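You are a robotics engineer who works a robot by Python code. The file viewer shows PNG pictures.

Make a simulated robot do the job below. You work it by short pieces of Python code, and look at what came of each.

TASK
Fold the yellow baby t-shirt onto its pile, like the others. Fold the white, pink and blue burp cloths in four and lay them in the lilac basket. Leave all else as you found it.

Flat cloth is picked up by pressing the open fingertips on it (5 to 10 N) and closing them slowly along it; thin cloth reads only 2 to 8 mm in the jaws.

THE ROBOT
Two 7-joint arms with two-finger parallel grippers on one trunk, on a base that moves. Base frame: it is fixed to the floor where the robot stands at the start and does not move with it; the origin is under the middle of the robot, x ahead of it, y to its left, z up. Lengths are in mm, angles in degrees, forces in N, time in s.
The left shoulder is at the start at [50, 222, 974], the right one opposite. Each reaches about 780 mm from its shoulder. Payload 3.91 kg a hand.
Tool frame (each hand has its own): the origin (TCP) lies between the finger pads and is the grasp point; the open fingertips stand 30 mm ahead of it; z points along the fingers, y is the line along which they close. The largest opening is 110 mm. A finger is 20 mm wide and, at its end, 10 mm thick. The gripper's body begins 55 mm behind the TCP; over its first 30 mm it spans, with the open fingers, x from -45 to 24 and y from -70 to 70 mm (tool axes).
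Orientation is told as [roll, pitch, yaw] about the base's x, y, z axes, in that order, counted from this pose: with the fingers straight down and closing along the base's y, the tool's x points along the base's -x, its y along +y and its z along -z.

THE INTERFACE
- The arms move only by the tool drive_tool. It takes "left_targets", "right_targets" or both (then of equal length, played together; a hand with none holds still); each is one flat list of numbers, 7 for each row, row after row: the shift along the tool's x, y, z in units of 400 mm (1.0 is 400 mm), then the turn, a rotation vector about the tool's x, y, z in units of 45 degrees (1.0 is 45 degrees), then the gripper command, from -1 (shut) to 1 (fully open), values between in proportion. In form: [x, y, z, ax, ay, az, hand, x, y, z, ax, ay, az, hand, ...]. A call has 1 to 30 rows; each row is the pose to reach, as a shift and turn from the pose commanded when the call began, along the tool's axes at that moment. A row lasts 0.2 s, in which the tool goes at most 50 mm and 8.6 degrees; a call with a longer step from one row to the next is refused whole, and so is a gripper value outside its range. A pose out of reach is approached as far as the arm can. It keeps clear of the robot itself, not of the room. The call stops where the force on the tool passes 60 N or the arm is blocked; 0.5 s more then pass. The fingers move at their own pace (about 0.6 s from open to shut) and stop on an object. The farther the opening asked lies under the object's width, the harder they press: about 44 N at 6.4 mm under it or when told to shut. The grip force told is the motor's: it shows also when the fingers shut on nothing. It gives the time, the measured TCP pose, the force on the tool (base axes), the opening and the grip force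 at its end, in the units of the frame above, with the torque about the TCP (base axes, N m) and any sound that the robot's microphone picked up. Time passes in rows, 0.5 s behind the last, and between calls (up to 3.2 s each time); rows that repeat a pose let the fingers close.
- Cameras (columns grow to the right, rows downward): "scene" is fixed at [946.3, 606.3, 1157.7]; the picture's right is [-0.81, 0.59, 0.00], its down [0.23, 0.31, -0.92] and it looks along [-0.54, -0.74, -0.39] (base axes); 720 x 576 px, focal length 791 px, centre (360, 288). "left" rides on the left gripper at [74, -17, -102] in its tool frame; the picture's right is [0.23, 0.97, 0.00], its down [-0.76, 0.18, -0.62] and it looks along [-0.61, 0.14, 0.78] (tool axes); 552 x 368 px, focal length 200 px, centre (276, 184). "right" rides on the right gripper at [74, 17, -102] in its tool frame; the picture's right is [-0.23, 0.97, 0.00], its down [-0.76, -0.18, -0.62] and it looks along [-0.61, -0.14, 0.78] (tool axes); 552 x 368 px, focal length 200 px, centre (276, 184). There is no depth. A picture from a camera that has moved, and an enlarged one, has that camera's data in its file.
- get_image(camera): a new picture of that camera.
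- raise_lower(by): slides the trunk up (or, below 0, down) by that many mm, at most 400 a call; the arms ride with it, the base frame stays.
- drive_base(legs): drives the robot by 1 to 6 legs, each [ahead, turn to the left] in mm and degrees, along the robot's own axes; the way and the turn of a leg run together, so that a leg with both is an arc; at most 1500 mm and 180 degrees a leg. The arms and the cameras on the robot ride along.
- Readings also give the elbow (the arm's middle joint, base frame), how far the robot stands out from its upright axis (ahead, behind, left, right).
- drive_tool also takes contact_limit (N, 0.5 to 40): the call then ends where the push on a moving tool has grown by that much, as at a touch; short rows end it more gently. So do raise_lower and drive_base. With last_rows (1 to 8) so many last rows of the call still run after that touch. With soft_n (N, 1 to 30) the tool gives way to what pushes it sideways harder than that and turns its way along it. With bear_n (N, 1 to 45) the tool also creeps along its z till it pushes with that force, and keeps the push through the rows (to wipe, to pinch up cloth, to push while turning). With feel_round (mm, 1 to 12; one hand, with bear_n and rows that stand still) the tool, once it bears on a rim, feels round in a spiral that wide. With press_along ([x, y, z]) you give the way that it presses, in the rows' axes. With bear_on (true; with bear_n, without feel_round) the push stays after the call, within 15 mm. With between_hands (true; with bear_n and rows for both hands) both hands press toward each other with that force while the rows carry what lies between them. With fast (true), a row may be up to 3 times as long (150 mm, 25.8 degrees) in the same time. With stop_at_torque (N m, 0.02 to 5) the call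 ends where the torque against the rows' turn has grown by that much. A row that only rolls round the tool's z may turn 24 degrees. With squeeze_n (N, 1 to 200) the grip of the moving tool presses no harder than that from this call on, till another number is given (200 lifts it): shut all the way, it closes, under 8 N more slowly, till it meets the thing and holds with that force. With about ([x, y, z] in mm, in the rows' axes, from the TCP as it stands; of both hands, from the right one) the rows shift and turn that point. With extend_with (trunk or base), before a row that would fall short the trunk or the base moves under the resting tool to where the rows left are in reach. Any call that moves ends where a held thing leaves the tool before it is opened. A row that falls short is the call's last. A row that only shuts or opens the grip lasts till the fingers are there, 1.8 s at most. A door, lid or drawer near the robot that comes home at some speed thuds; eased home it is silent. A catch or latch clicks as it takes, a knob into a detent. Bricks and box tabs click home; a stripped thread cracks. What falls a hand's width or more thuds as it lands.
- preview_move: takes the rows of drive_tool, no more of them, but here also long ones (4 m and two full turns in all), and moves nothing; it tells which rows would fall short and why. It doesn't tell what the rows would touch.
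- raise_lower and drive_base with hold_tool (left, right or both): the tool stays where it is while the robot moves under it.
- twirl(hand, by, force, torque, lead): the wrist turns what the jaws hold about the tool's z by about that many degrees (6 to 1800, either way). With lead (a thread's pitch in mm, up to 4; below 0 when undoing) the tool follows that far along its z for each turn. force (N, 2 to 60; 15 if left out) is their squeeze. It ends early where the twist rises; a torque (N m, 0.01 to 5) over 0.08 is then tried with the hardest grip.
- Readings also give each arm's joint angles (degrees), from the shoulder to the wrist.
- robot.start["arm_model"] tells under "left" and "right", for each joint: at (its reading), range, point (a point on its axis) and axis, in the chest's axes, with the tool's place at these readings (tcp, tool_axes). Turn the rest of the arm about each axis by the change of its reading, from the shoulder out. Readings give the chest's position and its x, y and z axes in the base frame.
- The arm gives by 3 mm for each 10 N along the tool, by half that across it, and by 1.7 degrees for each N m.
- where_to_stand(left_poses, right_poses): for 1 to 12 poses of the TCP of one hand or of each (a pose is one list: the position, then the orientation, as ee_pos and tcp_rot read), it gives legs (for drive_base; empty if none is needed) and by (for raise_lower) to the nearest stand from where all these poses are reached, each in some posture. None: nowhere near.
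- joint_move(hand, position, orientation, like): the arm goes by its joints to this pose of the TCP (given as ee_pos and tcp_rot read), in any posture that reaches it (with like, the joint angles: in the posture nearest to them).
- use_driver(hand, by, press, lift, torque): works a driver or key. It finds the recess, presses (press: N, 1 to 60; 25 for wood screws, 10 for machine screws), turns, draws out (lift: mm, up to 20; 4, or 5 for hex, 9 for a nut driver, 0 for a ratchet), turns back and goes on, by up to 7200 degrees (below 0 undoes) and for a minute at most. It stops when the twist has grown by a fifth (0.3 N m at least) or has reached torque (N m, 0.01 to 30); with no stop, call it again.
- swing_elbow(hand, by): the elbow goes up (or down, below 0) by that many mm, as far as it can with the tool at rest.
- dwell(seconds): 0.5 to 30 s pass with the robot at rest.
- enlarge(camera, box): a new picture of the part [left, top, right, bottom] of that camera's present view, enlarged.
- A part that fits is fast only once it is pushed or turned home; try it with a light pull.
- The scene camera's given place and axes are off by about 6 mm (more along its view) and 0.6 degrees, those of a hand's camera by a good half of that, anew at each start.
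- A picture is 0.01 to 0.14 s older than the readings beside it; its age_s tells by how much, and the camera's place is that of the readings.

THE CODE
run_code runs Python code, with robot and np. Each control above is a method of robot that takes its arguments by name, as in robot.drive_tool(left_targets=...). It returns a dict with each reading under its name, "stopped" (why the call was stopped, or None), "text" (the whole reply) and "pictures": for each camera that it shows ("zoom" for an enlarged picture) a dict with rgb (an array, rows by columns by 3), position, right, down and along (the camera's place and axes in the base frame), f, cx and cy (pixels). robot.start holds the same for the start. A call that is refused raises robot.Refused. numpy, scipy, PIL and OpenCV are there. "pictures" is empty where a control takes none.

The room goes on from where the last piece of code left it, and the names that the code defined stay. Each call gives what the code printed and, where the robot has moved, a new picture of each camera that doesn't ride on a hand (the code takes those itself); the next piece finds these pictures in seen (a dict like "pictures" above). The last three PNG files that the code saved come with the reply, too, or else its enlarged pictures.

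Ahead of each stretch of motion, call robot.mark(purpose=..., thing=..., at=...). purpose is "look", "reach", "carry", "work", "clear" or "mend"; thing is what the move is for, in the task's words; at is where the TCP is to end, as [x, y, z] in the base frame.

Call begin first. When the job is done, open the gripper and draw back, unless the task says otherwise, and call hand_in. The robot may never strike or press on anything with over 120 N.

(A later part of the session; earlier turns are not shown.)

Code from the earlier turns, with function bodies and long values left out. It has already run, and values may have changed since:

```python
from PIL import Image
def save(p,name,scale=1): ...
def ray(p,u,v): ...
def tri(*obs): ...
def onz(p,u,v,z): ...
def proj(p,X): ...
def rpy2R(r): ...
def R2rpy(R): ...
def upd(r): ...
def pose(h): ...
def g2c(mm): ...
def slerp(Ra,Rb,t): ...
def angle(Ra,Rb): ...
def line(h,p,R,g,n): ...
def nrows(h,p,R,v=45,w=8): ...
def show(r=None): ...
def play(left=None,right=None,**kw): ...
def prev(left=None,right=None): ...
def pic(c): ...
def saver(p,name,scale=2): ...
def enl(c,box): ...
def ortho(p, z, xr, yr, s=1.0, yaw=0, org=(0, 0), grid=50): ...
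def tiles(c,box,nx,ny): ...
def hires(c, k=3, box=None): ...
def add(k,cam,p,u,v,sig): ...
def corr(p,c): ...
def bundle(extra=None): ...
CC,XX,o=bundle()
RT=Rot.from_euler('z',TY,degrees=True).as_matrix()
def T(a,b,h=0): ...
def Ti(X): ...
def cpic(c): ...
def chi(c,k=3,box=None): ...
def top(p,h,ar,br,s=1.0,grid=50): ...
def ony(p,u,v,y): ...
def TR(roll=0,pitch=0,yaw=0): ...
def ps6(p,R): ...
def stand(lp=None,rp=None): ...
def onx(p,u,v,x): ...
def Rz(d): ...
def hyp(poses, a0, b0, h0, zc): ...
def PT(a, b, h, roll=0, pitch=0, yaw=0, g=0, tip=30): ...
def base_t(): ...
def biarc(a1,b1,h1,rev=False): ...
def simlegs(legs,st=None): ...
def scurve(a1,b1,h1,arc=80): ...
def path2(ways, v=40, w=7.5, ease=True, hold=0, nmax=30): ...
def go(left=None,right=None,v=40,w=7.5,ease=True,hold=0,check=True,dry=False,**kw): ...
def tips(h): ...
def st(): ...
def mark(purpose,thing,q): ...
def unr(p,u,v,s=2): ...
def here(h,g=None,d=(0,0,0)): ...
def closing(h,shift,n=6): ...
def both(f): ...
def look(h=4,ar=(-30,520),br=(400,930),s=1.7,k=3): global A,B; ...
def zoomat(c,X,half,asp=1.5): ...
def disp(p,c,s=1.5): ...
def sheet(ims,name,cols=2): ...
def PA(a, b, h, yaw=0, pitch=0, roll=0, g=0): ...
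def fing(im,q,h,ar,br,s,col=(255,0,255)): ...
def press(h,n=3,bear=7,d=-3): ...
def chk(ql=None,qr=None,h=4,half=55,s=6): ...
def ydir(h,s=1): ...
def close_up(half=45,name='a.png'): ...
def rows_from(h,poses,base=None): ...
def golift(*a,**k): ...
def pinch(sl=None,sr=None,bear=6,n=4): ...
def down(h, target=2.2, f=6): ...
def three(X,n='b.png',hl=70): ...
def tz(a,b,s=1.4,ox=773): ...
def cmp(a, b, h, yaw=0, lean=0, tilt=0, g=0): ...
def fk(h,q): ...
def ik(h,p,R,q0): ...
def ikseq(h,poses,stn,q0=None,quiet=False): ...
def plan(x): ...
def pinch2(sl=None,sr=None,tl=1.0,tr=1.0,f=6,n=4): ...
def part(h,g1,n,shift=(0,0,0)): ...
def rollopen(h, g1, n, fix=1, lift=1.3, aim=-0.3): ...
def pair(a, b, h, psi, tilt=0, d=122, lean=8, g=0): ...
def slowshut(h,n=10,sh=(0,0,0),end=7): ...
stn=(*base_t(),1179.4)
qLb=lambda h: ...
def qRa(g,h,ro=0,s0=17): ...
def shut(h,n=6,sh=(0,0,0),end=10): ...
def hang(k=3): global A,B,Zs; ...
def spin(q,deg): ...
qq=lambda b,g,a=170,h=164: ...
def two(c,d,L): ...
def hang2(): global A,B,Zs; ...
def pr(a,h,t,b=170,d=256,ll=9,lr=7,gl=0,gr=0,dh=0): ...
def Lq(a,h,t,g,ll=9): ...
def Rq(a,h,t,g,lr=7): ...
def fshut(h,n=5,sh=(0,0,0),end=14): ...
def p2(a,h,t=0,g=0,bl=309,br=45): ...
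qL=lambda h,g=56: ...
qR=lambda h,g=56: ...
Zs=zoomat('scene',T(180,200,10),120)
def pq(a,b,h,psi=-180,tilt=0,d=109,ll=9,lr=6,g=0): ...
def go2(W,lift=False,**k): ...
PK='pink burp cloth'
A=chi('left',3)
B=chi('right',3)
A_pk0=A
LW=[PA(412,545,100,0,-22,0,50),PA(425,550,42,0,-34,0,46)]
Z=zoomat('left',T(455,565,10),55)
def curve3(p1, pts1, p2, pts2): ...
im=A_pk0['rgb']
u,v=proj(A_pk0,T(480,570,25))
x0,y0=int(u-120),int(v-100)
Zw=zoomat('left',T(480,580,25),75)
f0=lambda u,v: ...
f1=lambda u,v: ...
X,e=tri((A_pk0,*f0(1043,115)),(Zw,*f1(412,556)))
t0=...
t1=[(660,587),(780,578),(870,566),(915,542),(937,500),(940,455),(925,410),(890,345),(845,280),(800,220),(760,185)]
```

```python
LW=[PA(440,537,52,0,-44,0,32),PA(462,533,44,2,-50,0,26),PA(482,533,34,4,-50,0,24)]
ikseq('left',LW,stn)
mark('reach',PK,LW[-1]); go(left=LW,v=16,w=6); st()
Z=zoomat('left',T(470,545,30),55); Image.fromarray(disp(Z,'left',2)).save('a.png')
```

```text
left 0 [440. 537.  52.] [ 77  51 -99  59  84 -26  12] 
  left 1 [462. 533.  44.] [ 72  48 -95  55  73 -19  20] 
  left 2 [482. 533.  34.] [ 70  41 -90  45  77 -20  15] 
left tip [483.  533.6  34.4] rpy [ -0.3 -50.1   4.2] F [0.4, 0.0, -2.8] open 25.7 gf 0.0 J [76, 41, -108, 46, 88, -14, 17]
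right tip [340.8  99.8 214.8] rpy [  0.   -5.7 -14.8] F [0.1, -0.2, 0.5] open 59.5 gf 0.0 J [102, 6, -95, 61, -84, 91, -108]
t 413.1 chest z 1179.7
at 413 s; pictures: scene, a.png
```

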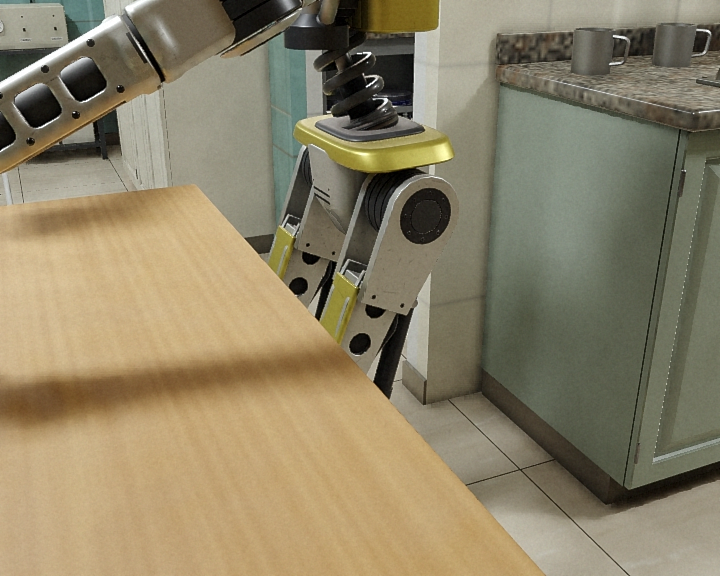

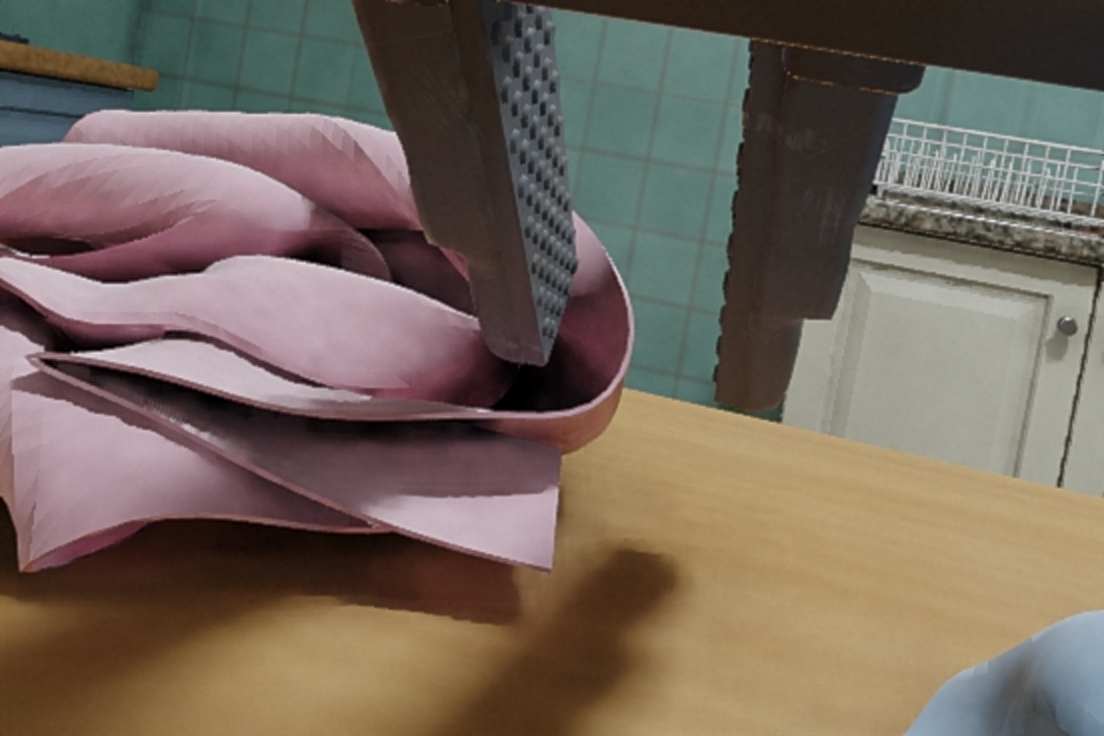

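```python
f2=lambda u,v:unr(Z,u,v,2)
X,e=tri((Z,*f2(551,569)),(Zw,*f1(892,691))); print('corner',Ti(X),e)
t2=[(480,419),(560,414),(600,400),(625,370),(634,330),(628,290),(610,255),(590,230),(575,212)]
out=curve3(Z,[f2(*u) for u in t2],A_pk0,[f0(*u) for u in t0])
p,R=pose('left'); print([np.round(R.T@(T(*o)-p)) for o in out])
```

```text
corner [438.9 529.2  13.1] [0.6, 0.6]
[312. 158.] [448. 544.  26.] [0.1, 0.1]
[272. 161.] [453. 535.  28.] [0.0, 0.0]
[252. 168.] [457. 531.  30.] [0.0, 0.0]
[240. 183.] [461. 529.  34.] [0.0, 0.0]
[235. 203.] [460. 528.  40.] [0.0, 0.0]
[238. 223.] [450. 528.  47.] [0.0, 0.0]
[247. 240.] [443. 529.  52.] [0.0, 0.0]
[257. 253.] [439. 531.  54.] [0.0, 0.0]
[264. 262.] [436. 533.  56.] [0.0, 0.0]
[array([28., 13.,  9.]), array([24.,  3., 11.]), array([20., -1., 13.]), array([14., -3., 13.]), array([11., -4.,  8.]), array([12., -4., -3.]), array([ 12.,  -2., -12.]), array([ 13.,   0., -17.]), array([ 13.,   2., -20.])]
at 413 s; pictures: none, as the robot has not moved
```

```python
play(left=[here('left',0,(0,-2,0))]*2); st()
LW=[PA(470,538,130,0,-48,0,0),PA(410,550,300,-5,-38,0,0),PA(310,510,400,-35,-22,0,0),PA(215,390,400,-75,-8,0,0),PA(180,310,395,-90,-3,0,0)]
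RW=[PA(320,90,220,-25,0,0,60),PA(275,65,230,-50,18,0,60),PA(230,40,240,-72,45,0,60),PA(195,20,245,-86,70,0,60),PA(180,10,245,-90,85,0,60)]
ikseq('left',LW,stn); ikseq('right',RW,stn)
mark('work',PK,LW[-1]); go(left=LW,right=RW); st(); hang()
```

```text
left tip [481.9 531.3  34. ] rpy [ -0.3 -50.1   4.1] F [1.3, 0.8, -3.2] open 1.6 gf 44.3 J [77, 41, -108, 47, 86, -14, 19]
right tip [340.7  99.8 214.9] rpy [  0.   -5.7 -14.8] F [0.0, -0.3, 0.6] open 59.5 gf 0.0 J [102, 6, -95, 61, -84, 91, -108]
t 413.6 chest z 1179.7
  left 0 [470. 538. 130.] [ 85  50 -99  58  87 -30   9] 
  left 1 [410. 550. 300.] [105  56 -91  63  93 -66  -1] 
  left 2 [310. 510. 400.] [124  52 -98  56 109 -99 -30] 
  left 3 [215. 390. 400.] [ 137   49 -109   82  123 -105  -43] 
  left 4 [180. 310. 395.] [ 140   42 -109   93  129 -102  -43] 
  right 0 [320.  90. 220.] [ 105    8 -100   63  -73   90  -99] 
  right 1 [275.  65. 230.] [ 105   22 -100   74  -58   86  -77] 
  right 2 [230.  40. 240.] [ 97  46 -93  95 -45  69 -64] 
  right 3 [195.  20. 245.] [ 81  66 -87 112 -29  48 -76] 
  right 4 [180.  10. 245.] [ 65  72 -80 115 -10  44 -98] 
left tip [181.1 309.5 395.4] rpy [ -0.1  -2.9 -89.8] F [1.0, -0.2, -0.7] open 1.6 gf 44.2 J [131, 44, -96, 93, 124, -108, -39]
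right tip [179.8  10.3 245.2] rpy [  0.7  84.9 -89.3] F [-1.1, -1.6, 5.7] open 59.5 gf 0.1 J [51, 71, -64, 116, -18, 44, -92]
t 419.0 chest z 1178.6
at 421 s; pictures: scene, b.png, a.png, c.png
```

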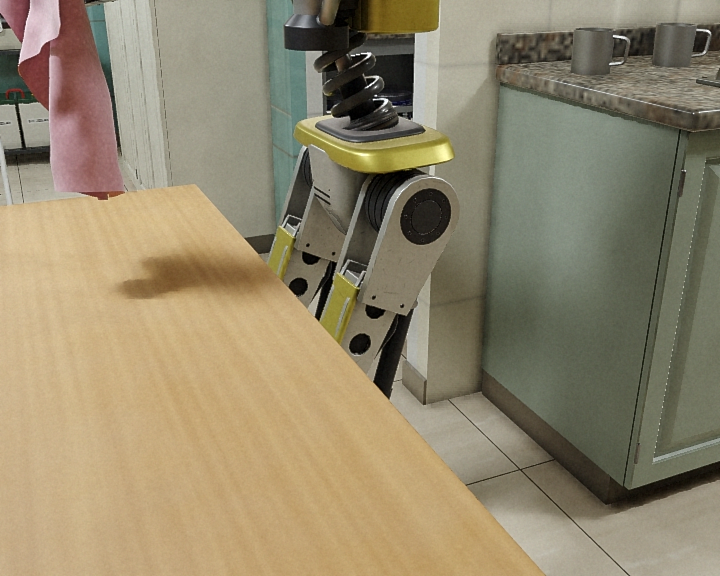

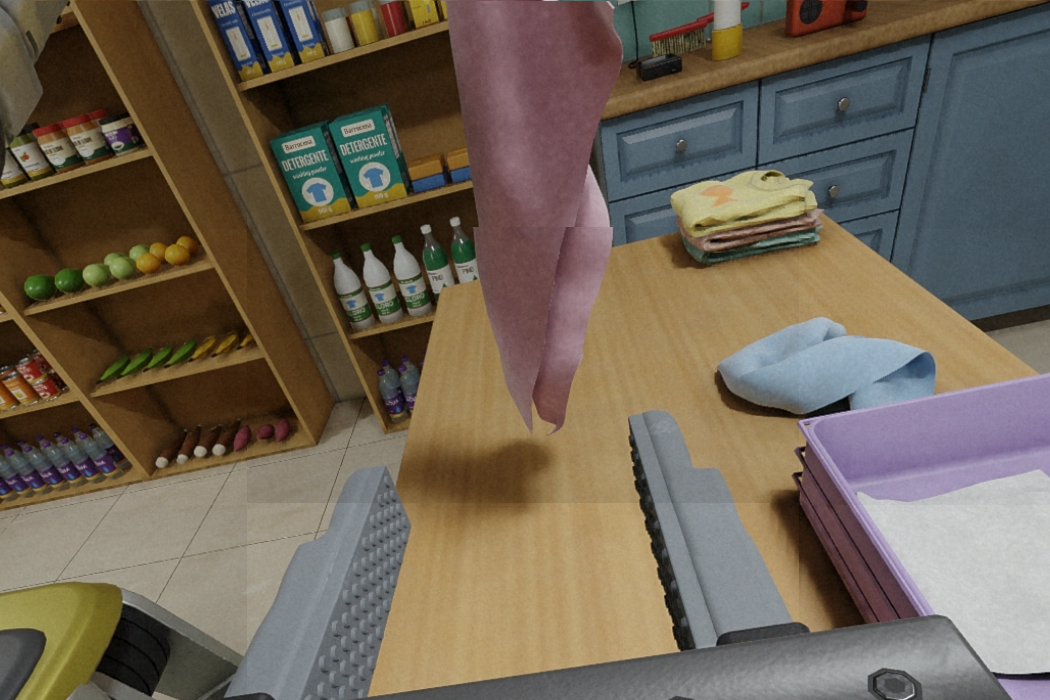

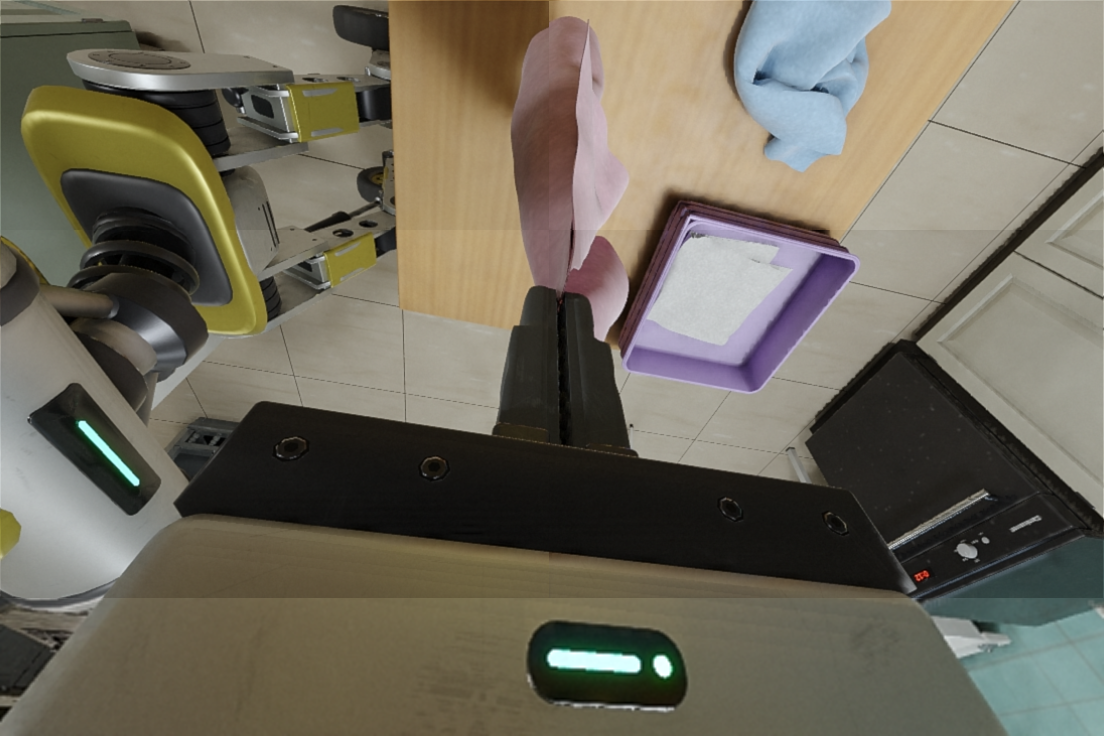

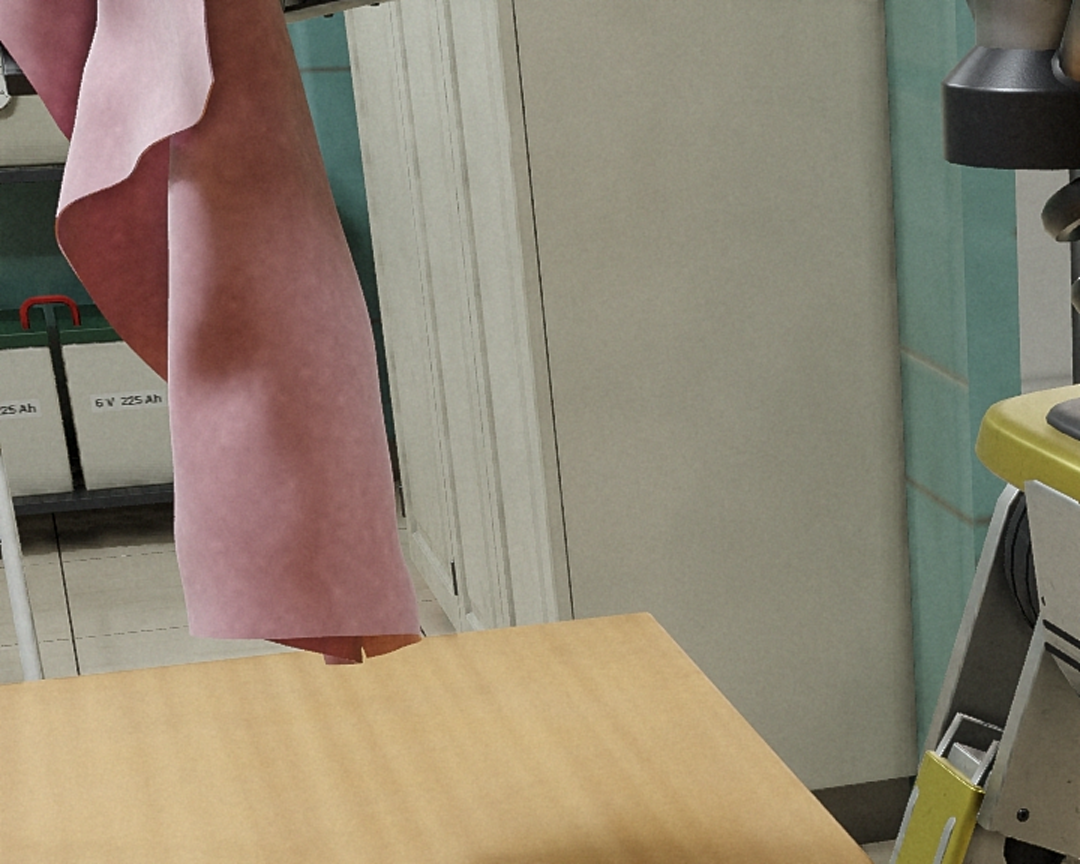

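```python
Z=corr(enl('right',[225,0,345,80]),CC['right']); Image.fromarray(Z['rgb']).resize((1104,736),Image.LANCZOS).save('b.png')
Z2=corr(enl('left',[190,0,400,190]),CC['left']); Image.fromarray(Z2['rgb']).resize((1050,950),Image.LANCZOS).save('a.png')
X,e=tri((Zs,203/1.5,121/1.5),(A,589,20)); print('A',Ti(X),e)
X,e=tri((Zs,57/1.5,215/1.5),(A,628,180)); print('A fold',Ti(X),e)
X,e=tri((Zs,326/1.5,664/1.5),(B,846,435)); print('bottom',Ti(X),e)
```

```text
A [183.9 393.1 261.3] [8.3, 8.3]
A fold [229.5 318.5 229.6] [1.9, 1.9]
bottom [167.2 285.7  76.4] [3.3, 3.3]
at 423 s; pictures: b.png, a.png
```

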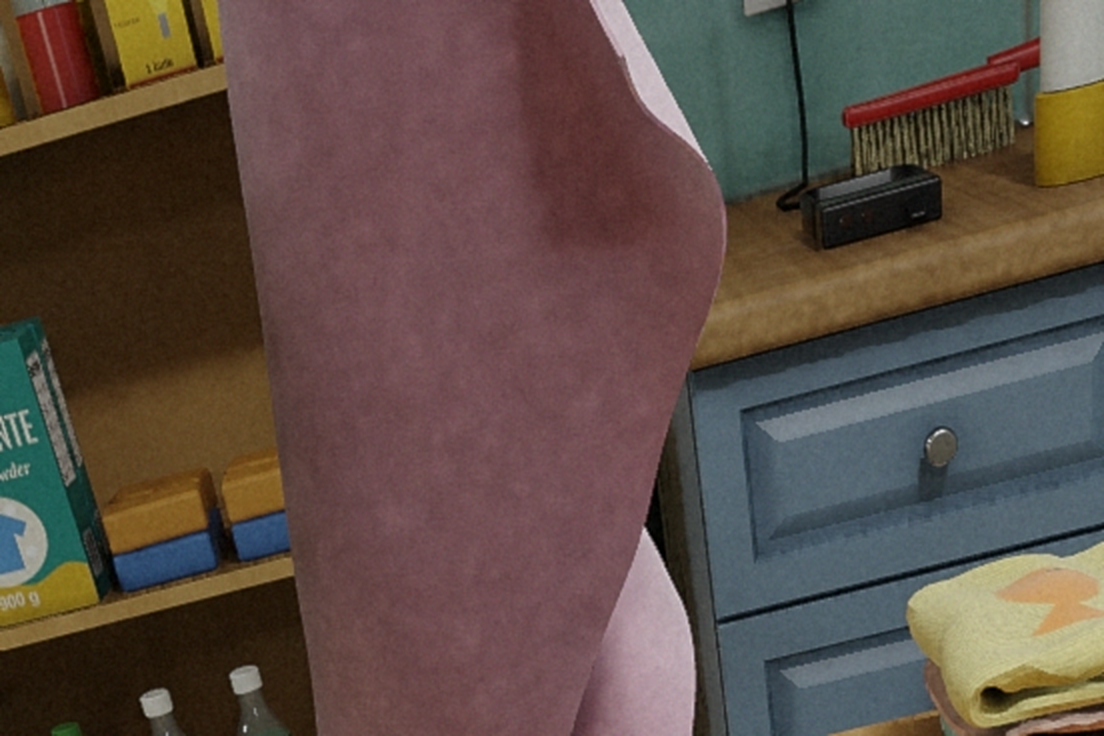

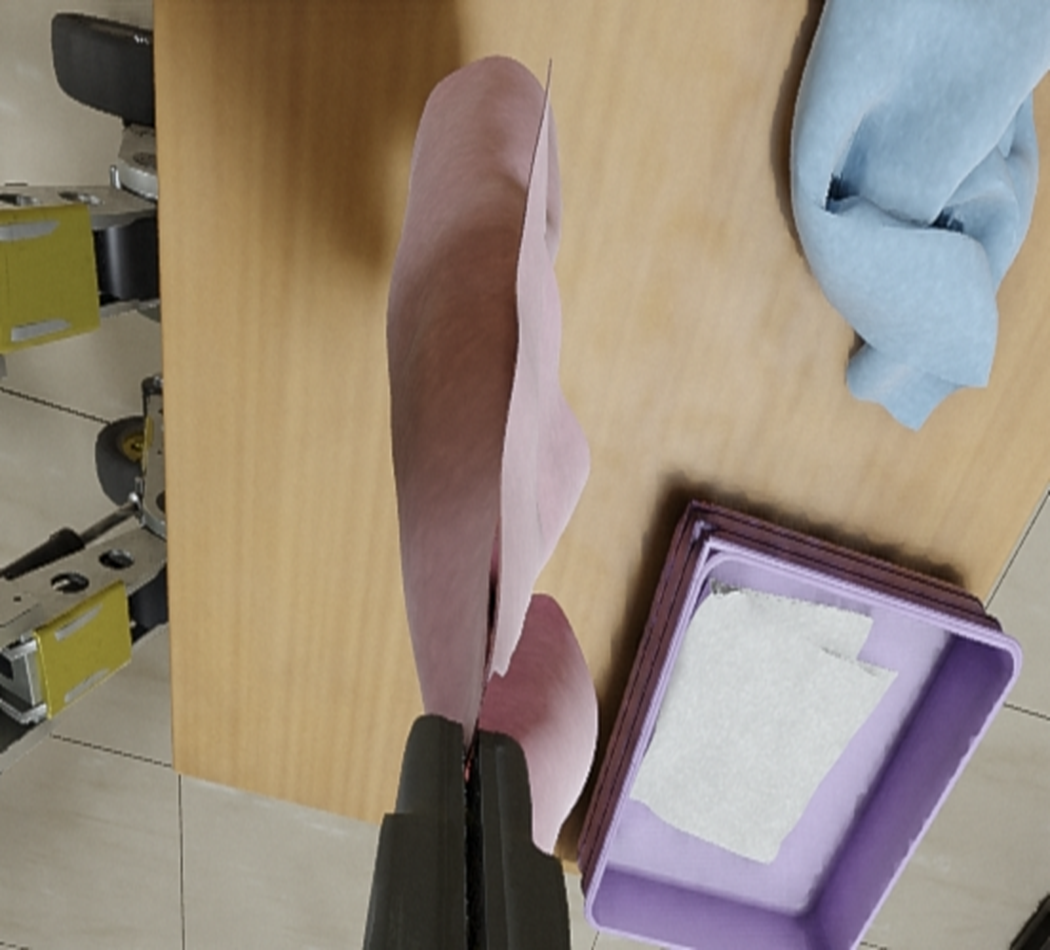

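```python
B0=B
mark('reach',PK,PA(190,250,260,-90,85,0,50))
go(left=[PA(180,310,350,-90,-3,0,0)],right=[PA(188,110,268,-90,86,0,54)],v=30); st(); hang()
```

```text
left tip [179.8 310.6 349.7] rpy [ -0.1  -3.  -90.2] F [0.5, 1.0, 0.1] open 1.6 gf 43.8 J [127, 48, -97, 101, 120, -103, -38]
right tip [187.7 110.7 268.5] rpy [  2.8  85.9 -87.1] F [-1.1, -2.3, 2.7] open 55.5 gf 0.0 J [62, 55, -72, 117, -29, 29, -78]
t 424.3 chest z 1179.8
at 425 s; pictures: scene, b.png, a.png, c.png
```

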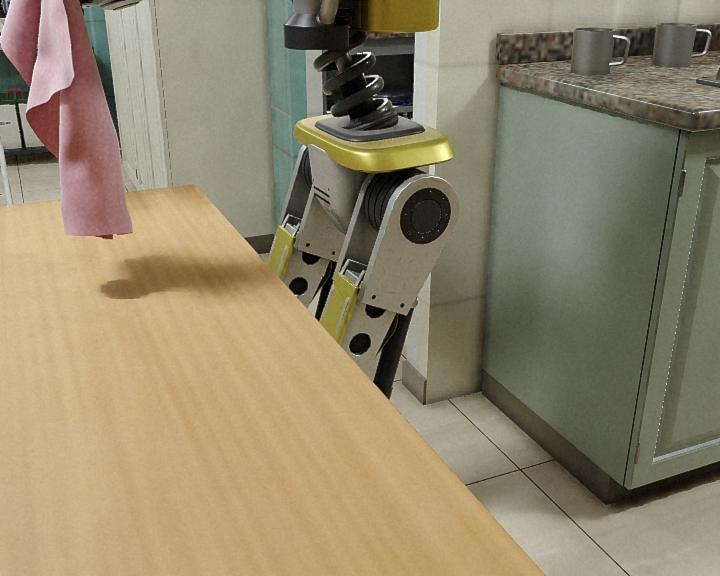

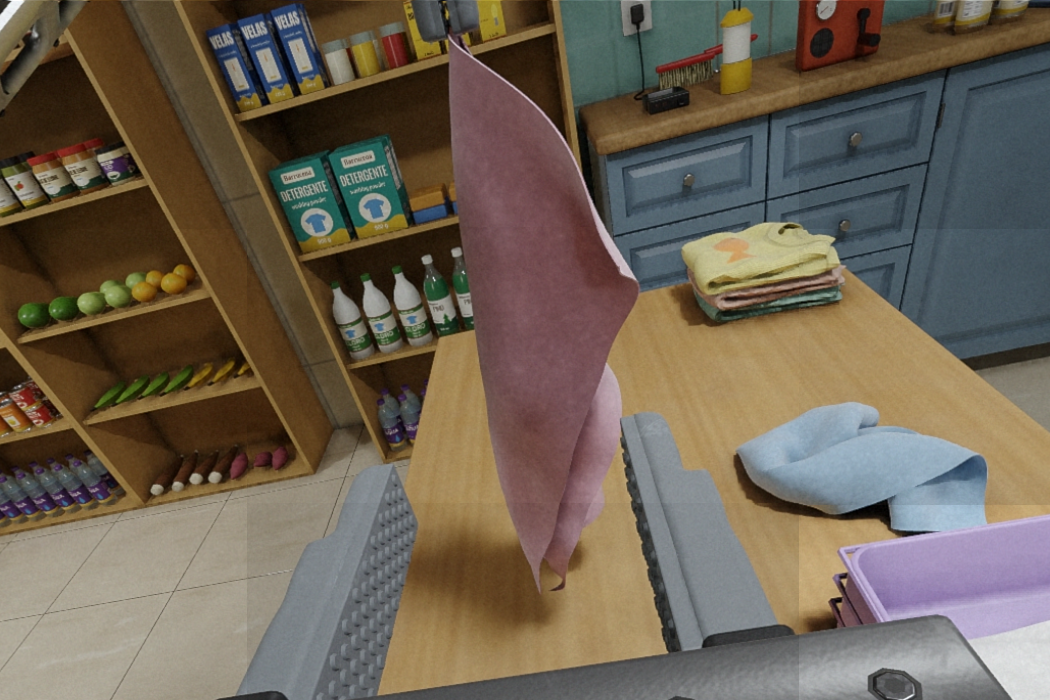

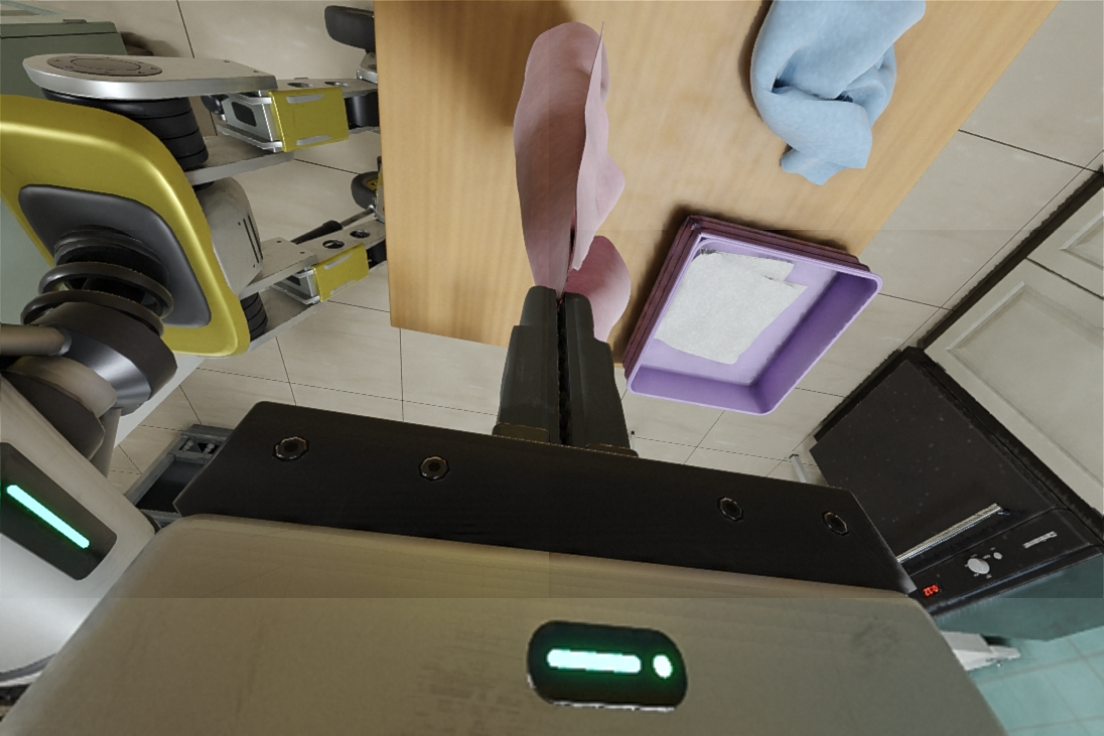

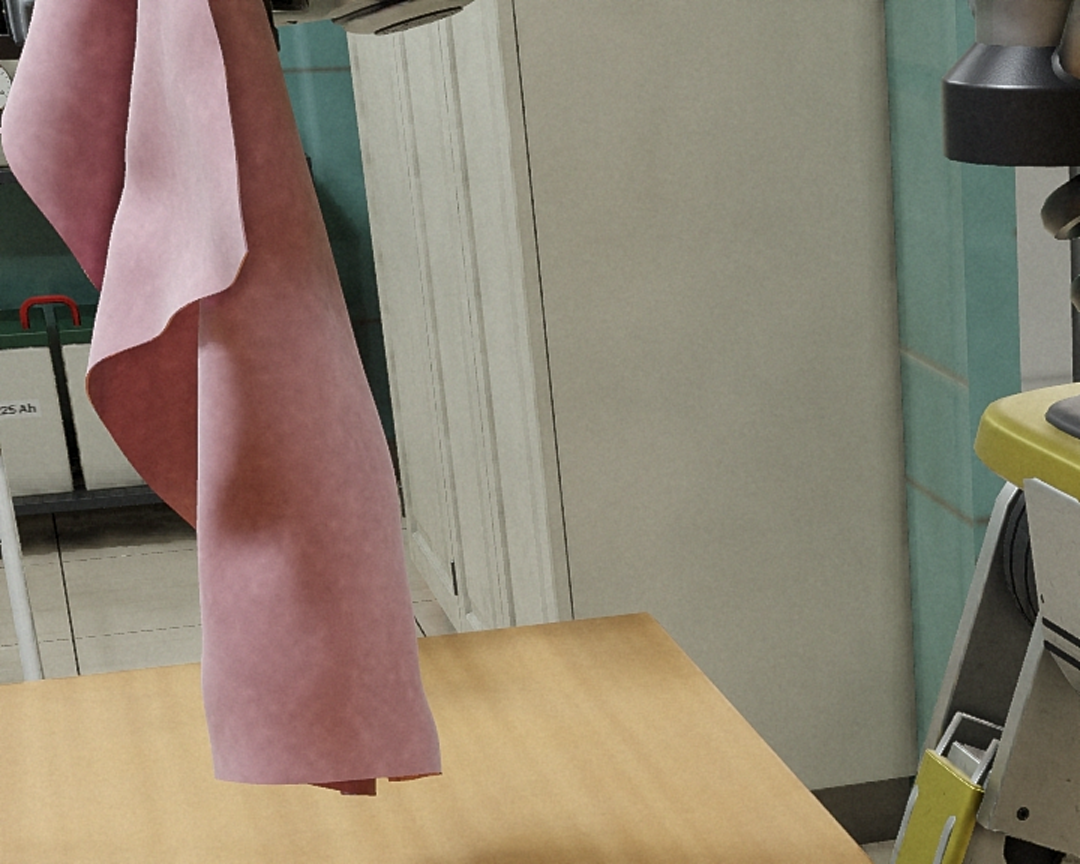

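```python
Zp=Z
Z=corr(enl('right',[262,55,352,115]),CC['right']); Image.fromarray(Z['rgb']).resize((1104,736),Image.LANCZOS).save('b.png')
def moved(p,d): q=dict(p); q['position']=np.array(p['position'])+RT@np.array(d,float); return q
Zp2=moved(Zp,(-1.3,1.1,-45.7))
t_old=[(588,0),(622,58),(640,100),(670,130),(708,167),(724,215),(715,290),(690,380)]
t_new=[(300+u,v) for u,v in [(560,135),(585,185),(602,240),(618,268),(636,282),(636,305),(618,340),(605,370)]]
out=curve3(Zp2,[(u/2,v/2) for u,v in t_old],B,t_new)
X,e=tri((Zs,3/1.5,140/1.5),(B,938,290)); print(Ti(X),e)
```

```text
[294.   0.] [226. 359. 271.] [0.0, 0.0]
[311.  29.] [226. 296. 265.] [0.0, 0.0]
[320.  50.] [228. 290. 259.] [0.0, 0.0]
[335.  65.] [230. 271. 256.] [0.0, 0.0]
[354.  84.] [236. 271. 250.] [0.0, 0.0]
[362. 108.] [240. 289. 242.] [0.0, 0.0]
[358. 145.] [243. 349. 224.] [0.0, 0.0]
[345. 190.] [247. 486. 187.] [0.0, 0.0]
[240.2 265.8 246.3] [2.0, 2.0]
at 425 s; pictures: b.png
```

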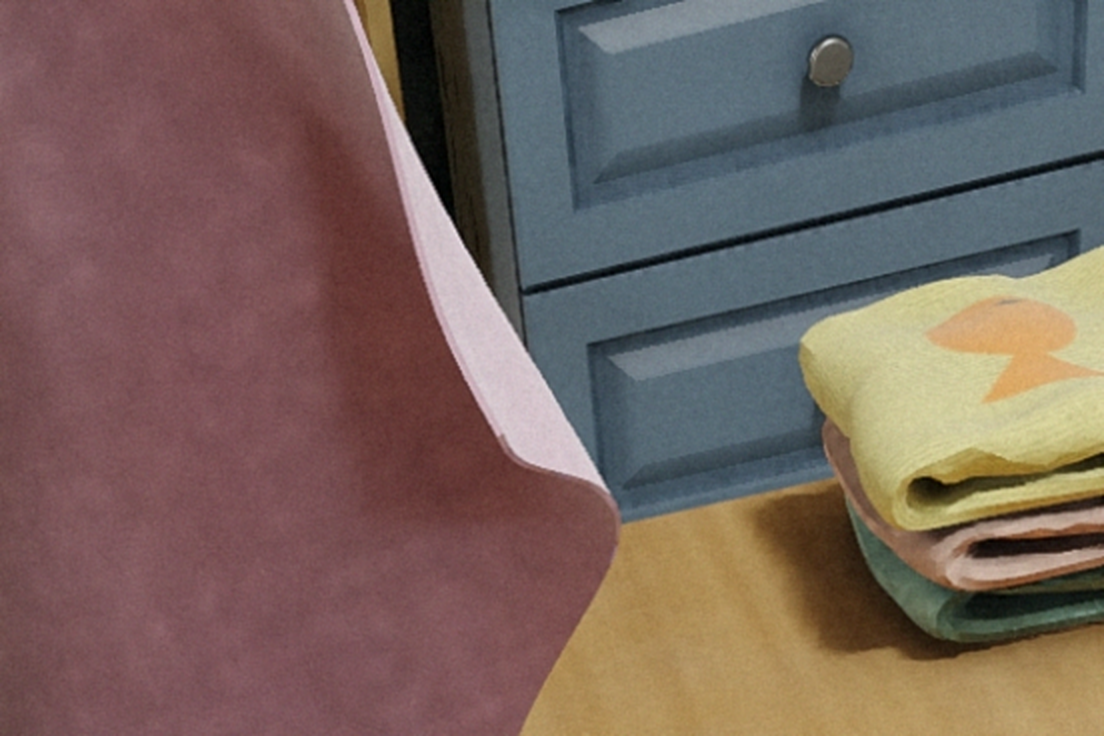

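```python
X,e=tri((Zp2,621/2,57/2),(Z,500/2,433/2)); print(Ti(X),e)
for uv in [(500,433),(440,310),(390,150),(560,473)]:
    o,d=ray(Z,uv[0]/2,uv[1]/2); print(uv,[Ti(o+d*((bb-Ti(o)[1])/(RT.T@d)[1])).round() for bb in (205,225,245,265)])
```

```text
[222.6 231.6 268.5] [0.9, 0.9]
(500, 433) [array([222., 205., 277.]), array([223., 225., 271.]), array([224., 245., 264.]), array([226., 265., 257.])]
(440, 310) [array([218., 205., 288.]), array([219., 225., 282.]), array([220., 245., 277.]), array([221., 265., 271.])]
(390, 150) [array([216., 205., 301.]), array([217., 225., 296.]), array([217., 245., 292.]), array([218., 265., 287.])]
(560, 473) [array([226., 205., 273.]), array([228., 225., 266.]), array([230., 245., 259.]), array([232., 265., 252.])]
at 425 s; pictures: none, as the robot has not moved
```

```python
RW=[spin(PA(214,185,277,-90,82,0,46),-8),spin(PA(222,222,273,-90,80,0,42),-12),spin(PA(226,257,266,-90,80,0,40),-12)]
ikseq('right',RW,stn)
mark('reach',PK,RW[-1]); go(right=RW,v=25); st()
Z0=Z; Z=zoomat('right',pose('right')[0]+15*pose('right')[1][:,2],45); Image.fromarray(Z['rgb']).resize((1104,736),Image.LANCZOS).save('b.png')
```

```text
right 0 [214. 185. 277.] [ 75  41 -81 108 -38  23 -72] 
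  right 1 [222. 222. 273.] [ 79  33 -85 103 -42  21 -71] 
  right 2 [226. 257. 266.] [ 79  27 -86  99 -43  19 -70] 
left tip [180.  310.8 349.9] rpy [ -0.1  -3.  -90.2] F [-0.3, 0.6, -0.3] open 1.6 gf 44.0 J [127, 48, -97, 100, 120, -103, -38]
right tip [227.  256.9 266.1] rpy [ 49.6  74.7 -39.4] F [0.0, -1.6, 5.1] open 41.5 gf 0.0 J [79, 27, -87, 99, -42, 18, -71]
t 427.4 chest z 1179.7
at 427 s; pictures: scene, b.png
```

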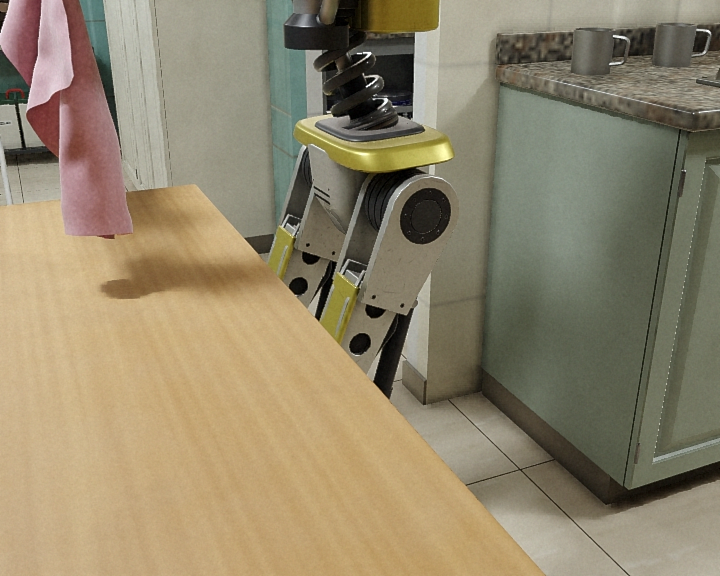

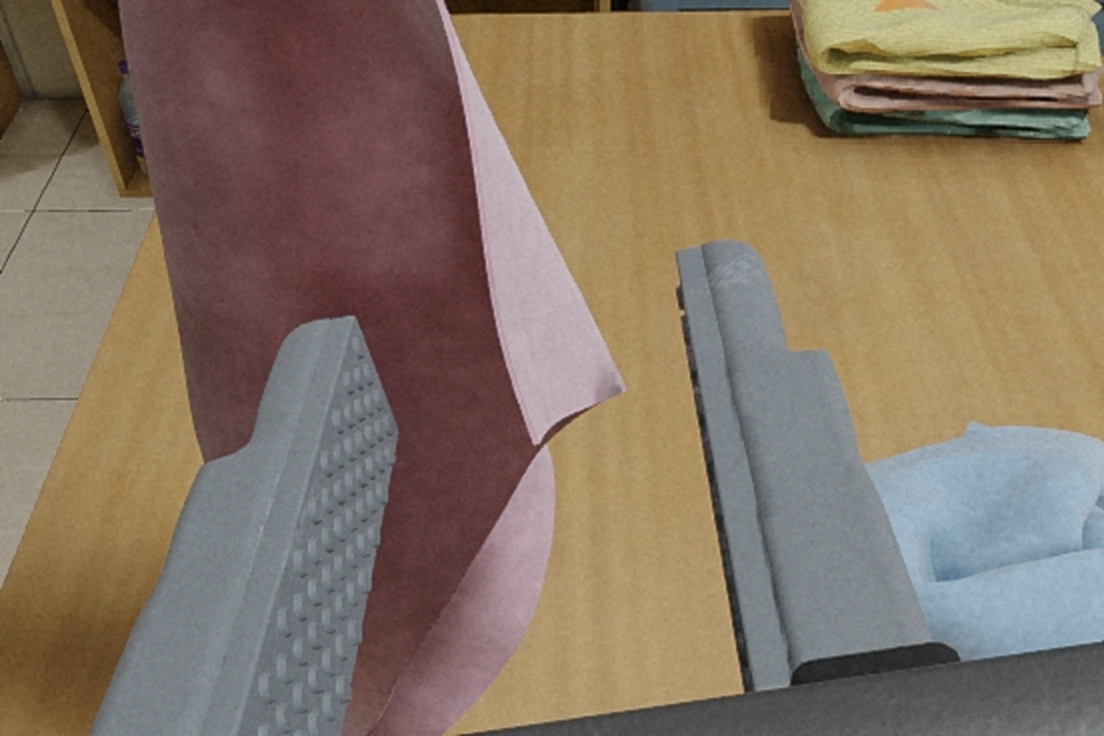

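```python
X,e=tri((Z0,500/2,433/2),(Z,536/2,444/2)); p,R=pose('right'); print(Ti(X),e,R.T@(X-p))
X2,e=tri((Z0,612/2,500/2),(Z,625/2,388/2)); print(Ti(X2),e,R.T@(X2-p))
```

```text
[224.7 232.9 267.8] [1.2, 1.2] [-1.89417237 -2.67822394  6.05055597]
[237.7 263.7 247.8] [0.7, 0.7] [-18.67202559   7.03833743  39.78513877]
at 427 s; pictures: none, as the robot has not moved
```

```python
play(right=[here('right',0,(-1,0,0))]*2); st()
LW=[PA(184,318,375,-90,-8,0,0),PA(188,315,400,-90,-14,0,0),PA(190,335,410,-90,-20,0,34),PA(195,420,340,-90,-48,0,50),PA(200,450,230,-90,-74,0,54),PA(200,420,175,-90,-86,0,54)]
RW=[spin(PA(218,228,330,-90,55,0,0),-6),PA(208,200,392,-90,28,0,0),PA(204,188,412,-90,16,0,0),PA(200,165,428,-90,-2,0,0),PA(200,152,430,-90,-14,0,0),PA(200,150,430,-90,-20,0,0)]
ikseq('left',LW,stn); ikseq('right',RW,stn)
mark('work',PK,RW[-1]); go(left=LW,right=RW,w=6.5); st()
def hangL(k=3):
    global A,B,Zs
    A=chi('left',k); B=chi('right',2); Zs=corr(enl('scene',[0,0,325,260]),CC['scene'])
    Image.fromarray(A['rgb'][:700,300:1350][::-1,::-1]).save('a.png'); Image.fromarray(B['rgb']).save('b.png'); Image.fromarray(disp(Zs,'scene',1.5)).save('c.png')
hangL()
```

```text
left tip [179.9 310.5 350. ] rpy [ -0.1  -3.  -90.2] F [-0.3, 0.7, -0.2] open 1.6 gf 43.8 J [127, 48, -97, 100, 120, -103, -38]
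right tip [225.8 255.8 265.7] rpy [ 49.6  74.7 -39.4] F [1.0, -0.2, 4.8] open 1.6 gf 39.1 J [79, 27, -87, 99, -42, 18, -71]
t 427.9 chest z 1179.7
  left 0 [184. 318. 375.] [ 133   48 -104   95  126 -100  -43] 
  left 1 [188. 315. 400.] [ 135   48 -104   90  131 -100  -46] 
  left 2 [190. 335. 410.] [ 134   52 -103   87  133 -101  -50] 
  left 3 [195. 420. 340.] [113  72 -96  81 143 -96 -73] 
  left 4 [200. 450. 230.] [ 63  72 -65  67 156 -97 -97] 
  left 5 [200. 420. 175.] [  34   59  -33   63  150 -100  -98] 
  right 0 [218. 228. 330.] [112  25 -99  98 -47  36 -35] 
  right 1 [208. 200. 392.] [127  13 -98  79 -44  72 -22] 
  right 2 [204. 188. 412.] [131   5 -98  68 -44  87 -23] 
  right 3 [200. 165. 428.] [ 138   -7 -108   53  -40  104  -29] 
  right 4 [200. 152. 430.] [ 140  -16 -118   44  -37  113  -36] 
  right 5 [200. 150. 430.] [ 144  -21 -130   42  -29  113  -42] MISS 3 1
left tip [200.4 419.9 174.6] rpy [  2.6 -86.  -92.8] F [-0.8, 1.2, -0.3] open 53.3 gf 0.2 J [50, 66, -64, 64, 165, -96, -108]
right tip [200.1 150.5 430.7] rpy [  0.2 -17.8 -90.4] F [2.2, 0.2, -0.6] open 1.6 gf 39.4 J [141, -20, -123, 41, -35, 115, -39]
t 433.6 chest z 1180.1
at 436 s; pictures: scene, a.png, b.png, c.png
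```

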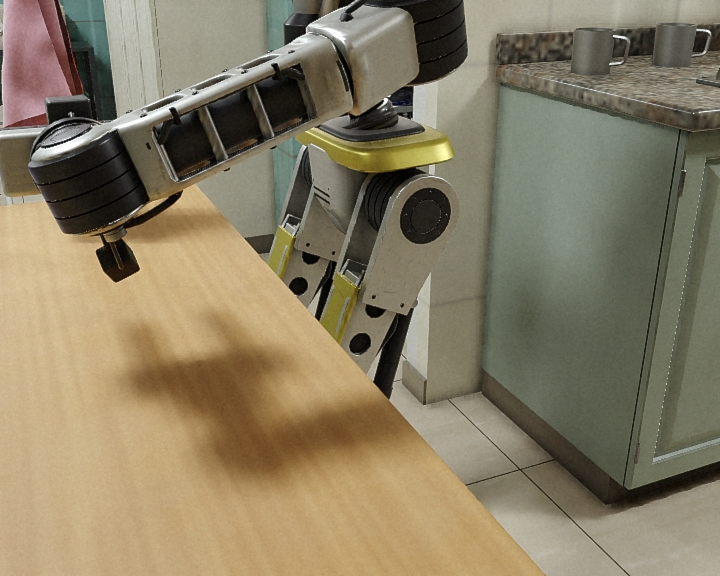

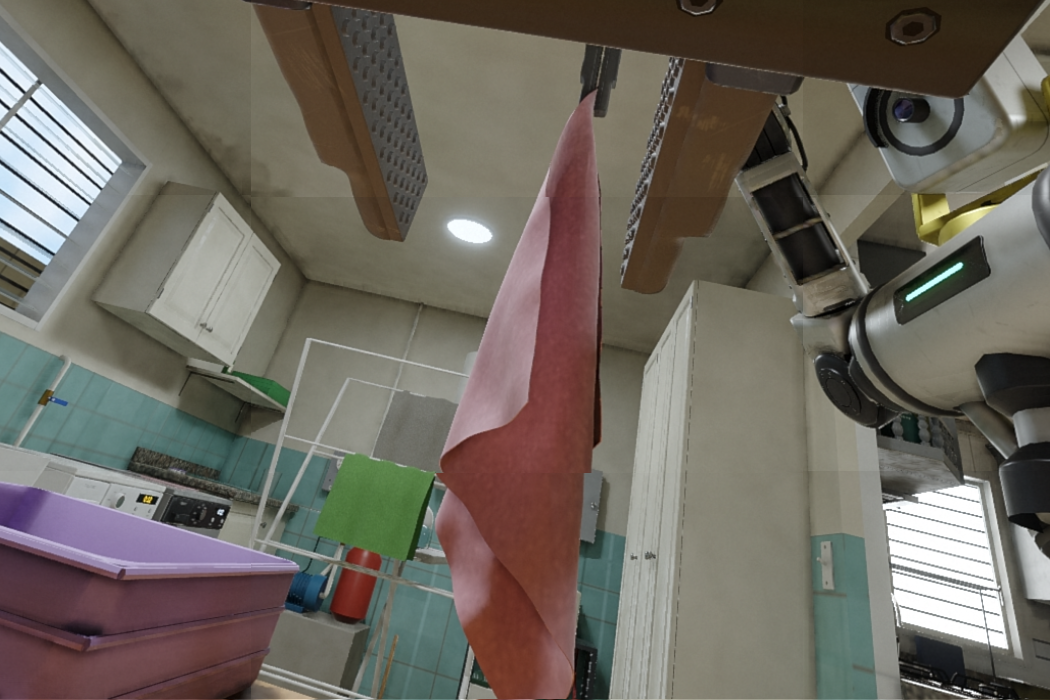

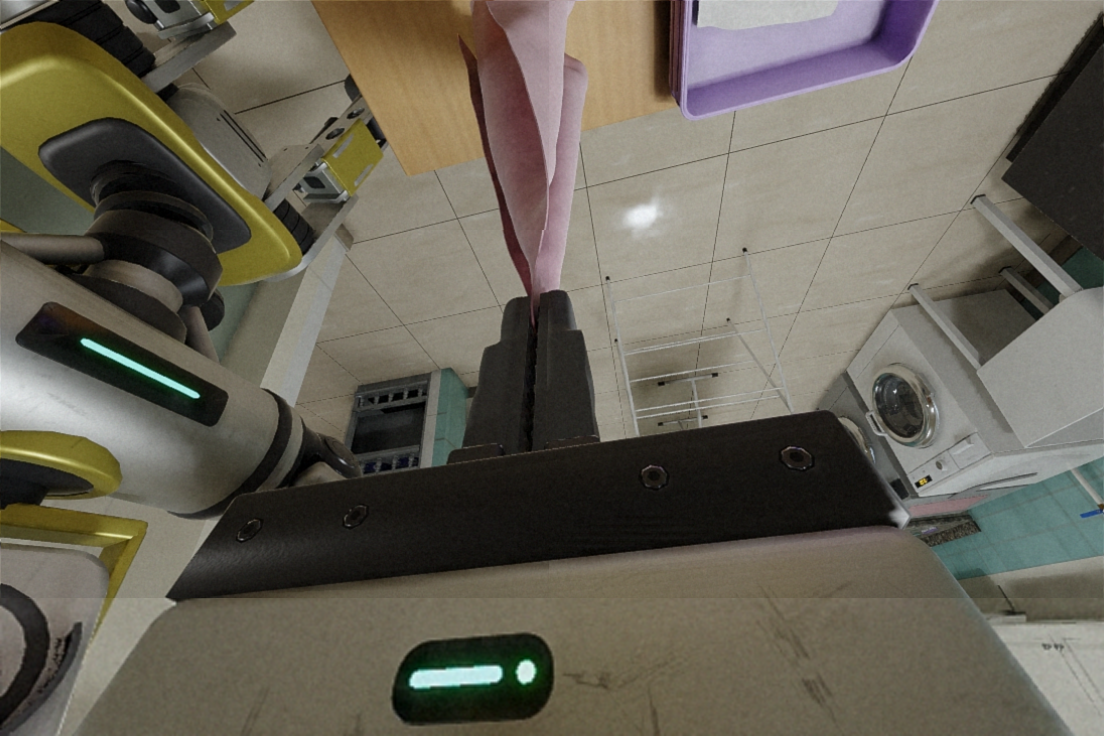

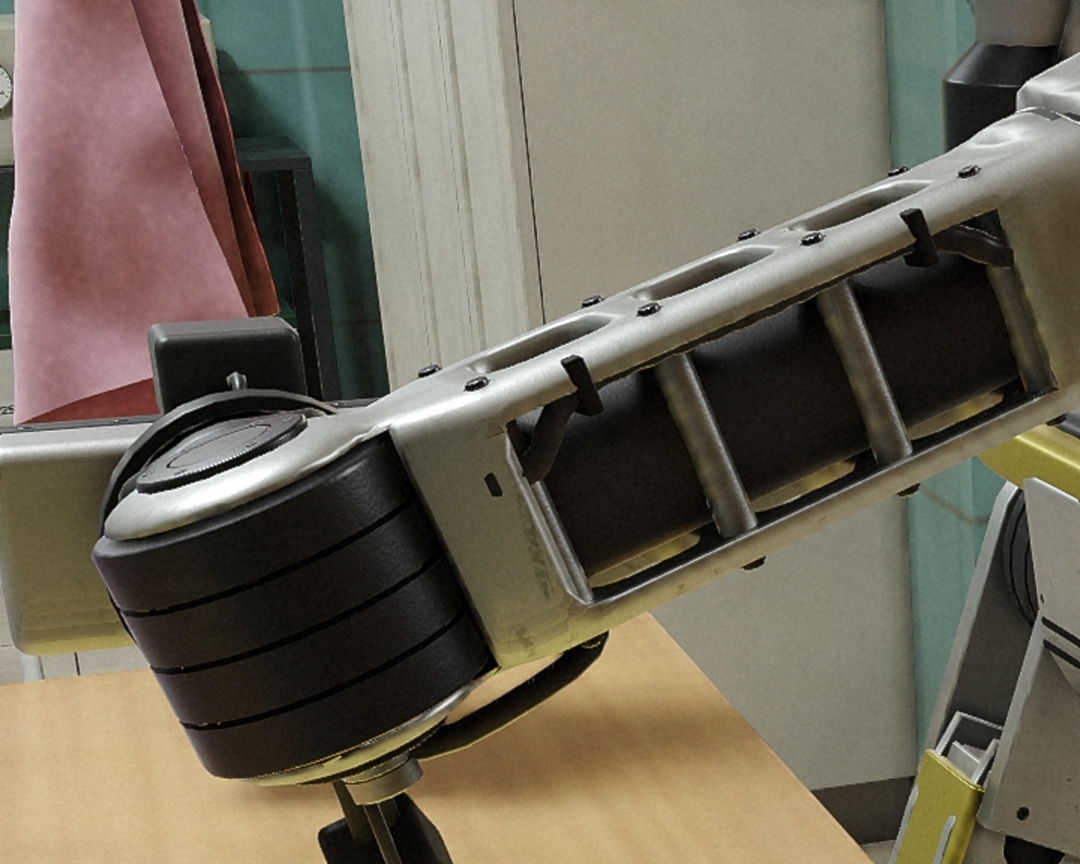

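```python
fa=lambda u,v:(1350-u,700-v)
Z=corr(enl('left',[235,55,325,115]),CC['left']); Image.fromarray(disp(Z,'left',2)).save('a.png')
Z3=corr(enl('scene',[0,20,125,140]),CC['scene']); Image.fromarray(disp(Z3,'scene',1.5)).save('c.png')
X,e=tri((Zs,250/1.5,318/1.5),(A,*fa(528,402))); print('A',Ti(X),e)
X,e=tri((Zs,15/1.5,425/1.5),(A,*fa(440,462))); print('fold',Ti(X),e)
X,e=tri((Zs,278/1.5,312/1.5),(A,*fa(599,445))); print('other corner',Ti(X),e)
X,e=tri((B,459,35),(A,*fa(599,445))); print('other corner',Ti(X),e)
```

```text
A [185.4 227.9 178.5] [11.2, 11.2]
fold [248.9 156.9 141.8] [5.6, 5.6]
other corner [156.1 162.2 173.3] [3.7, 3.7]
other corner [154.6 171.  171.8] [1.5, 1.5]
at 438 s; pictures: a.png, c.png
```

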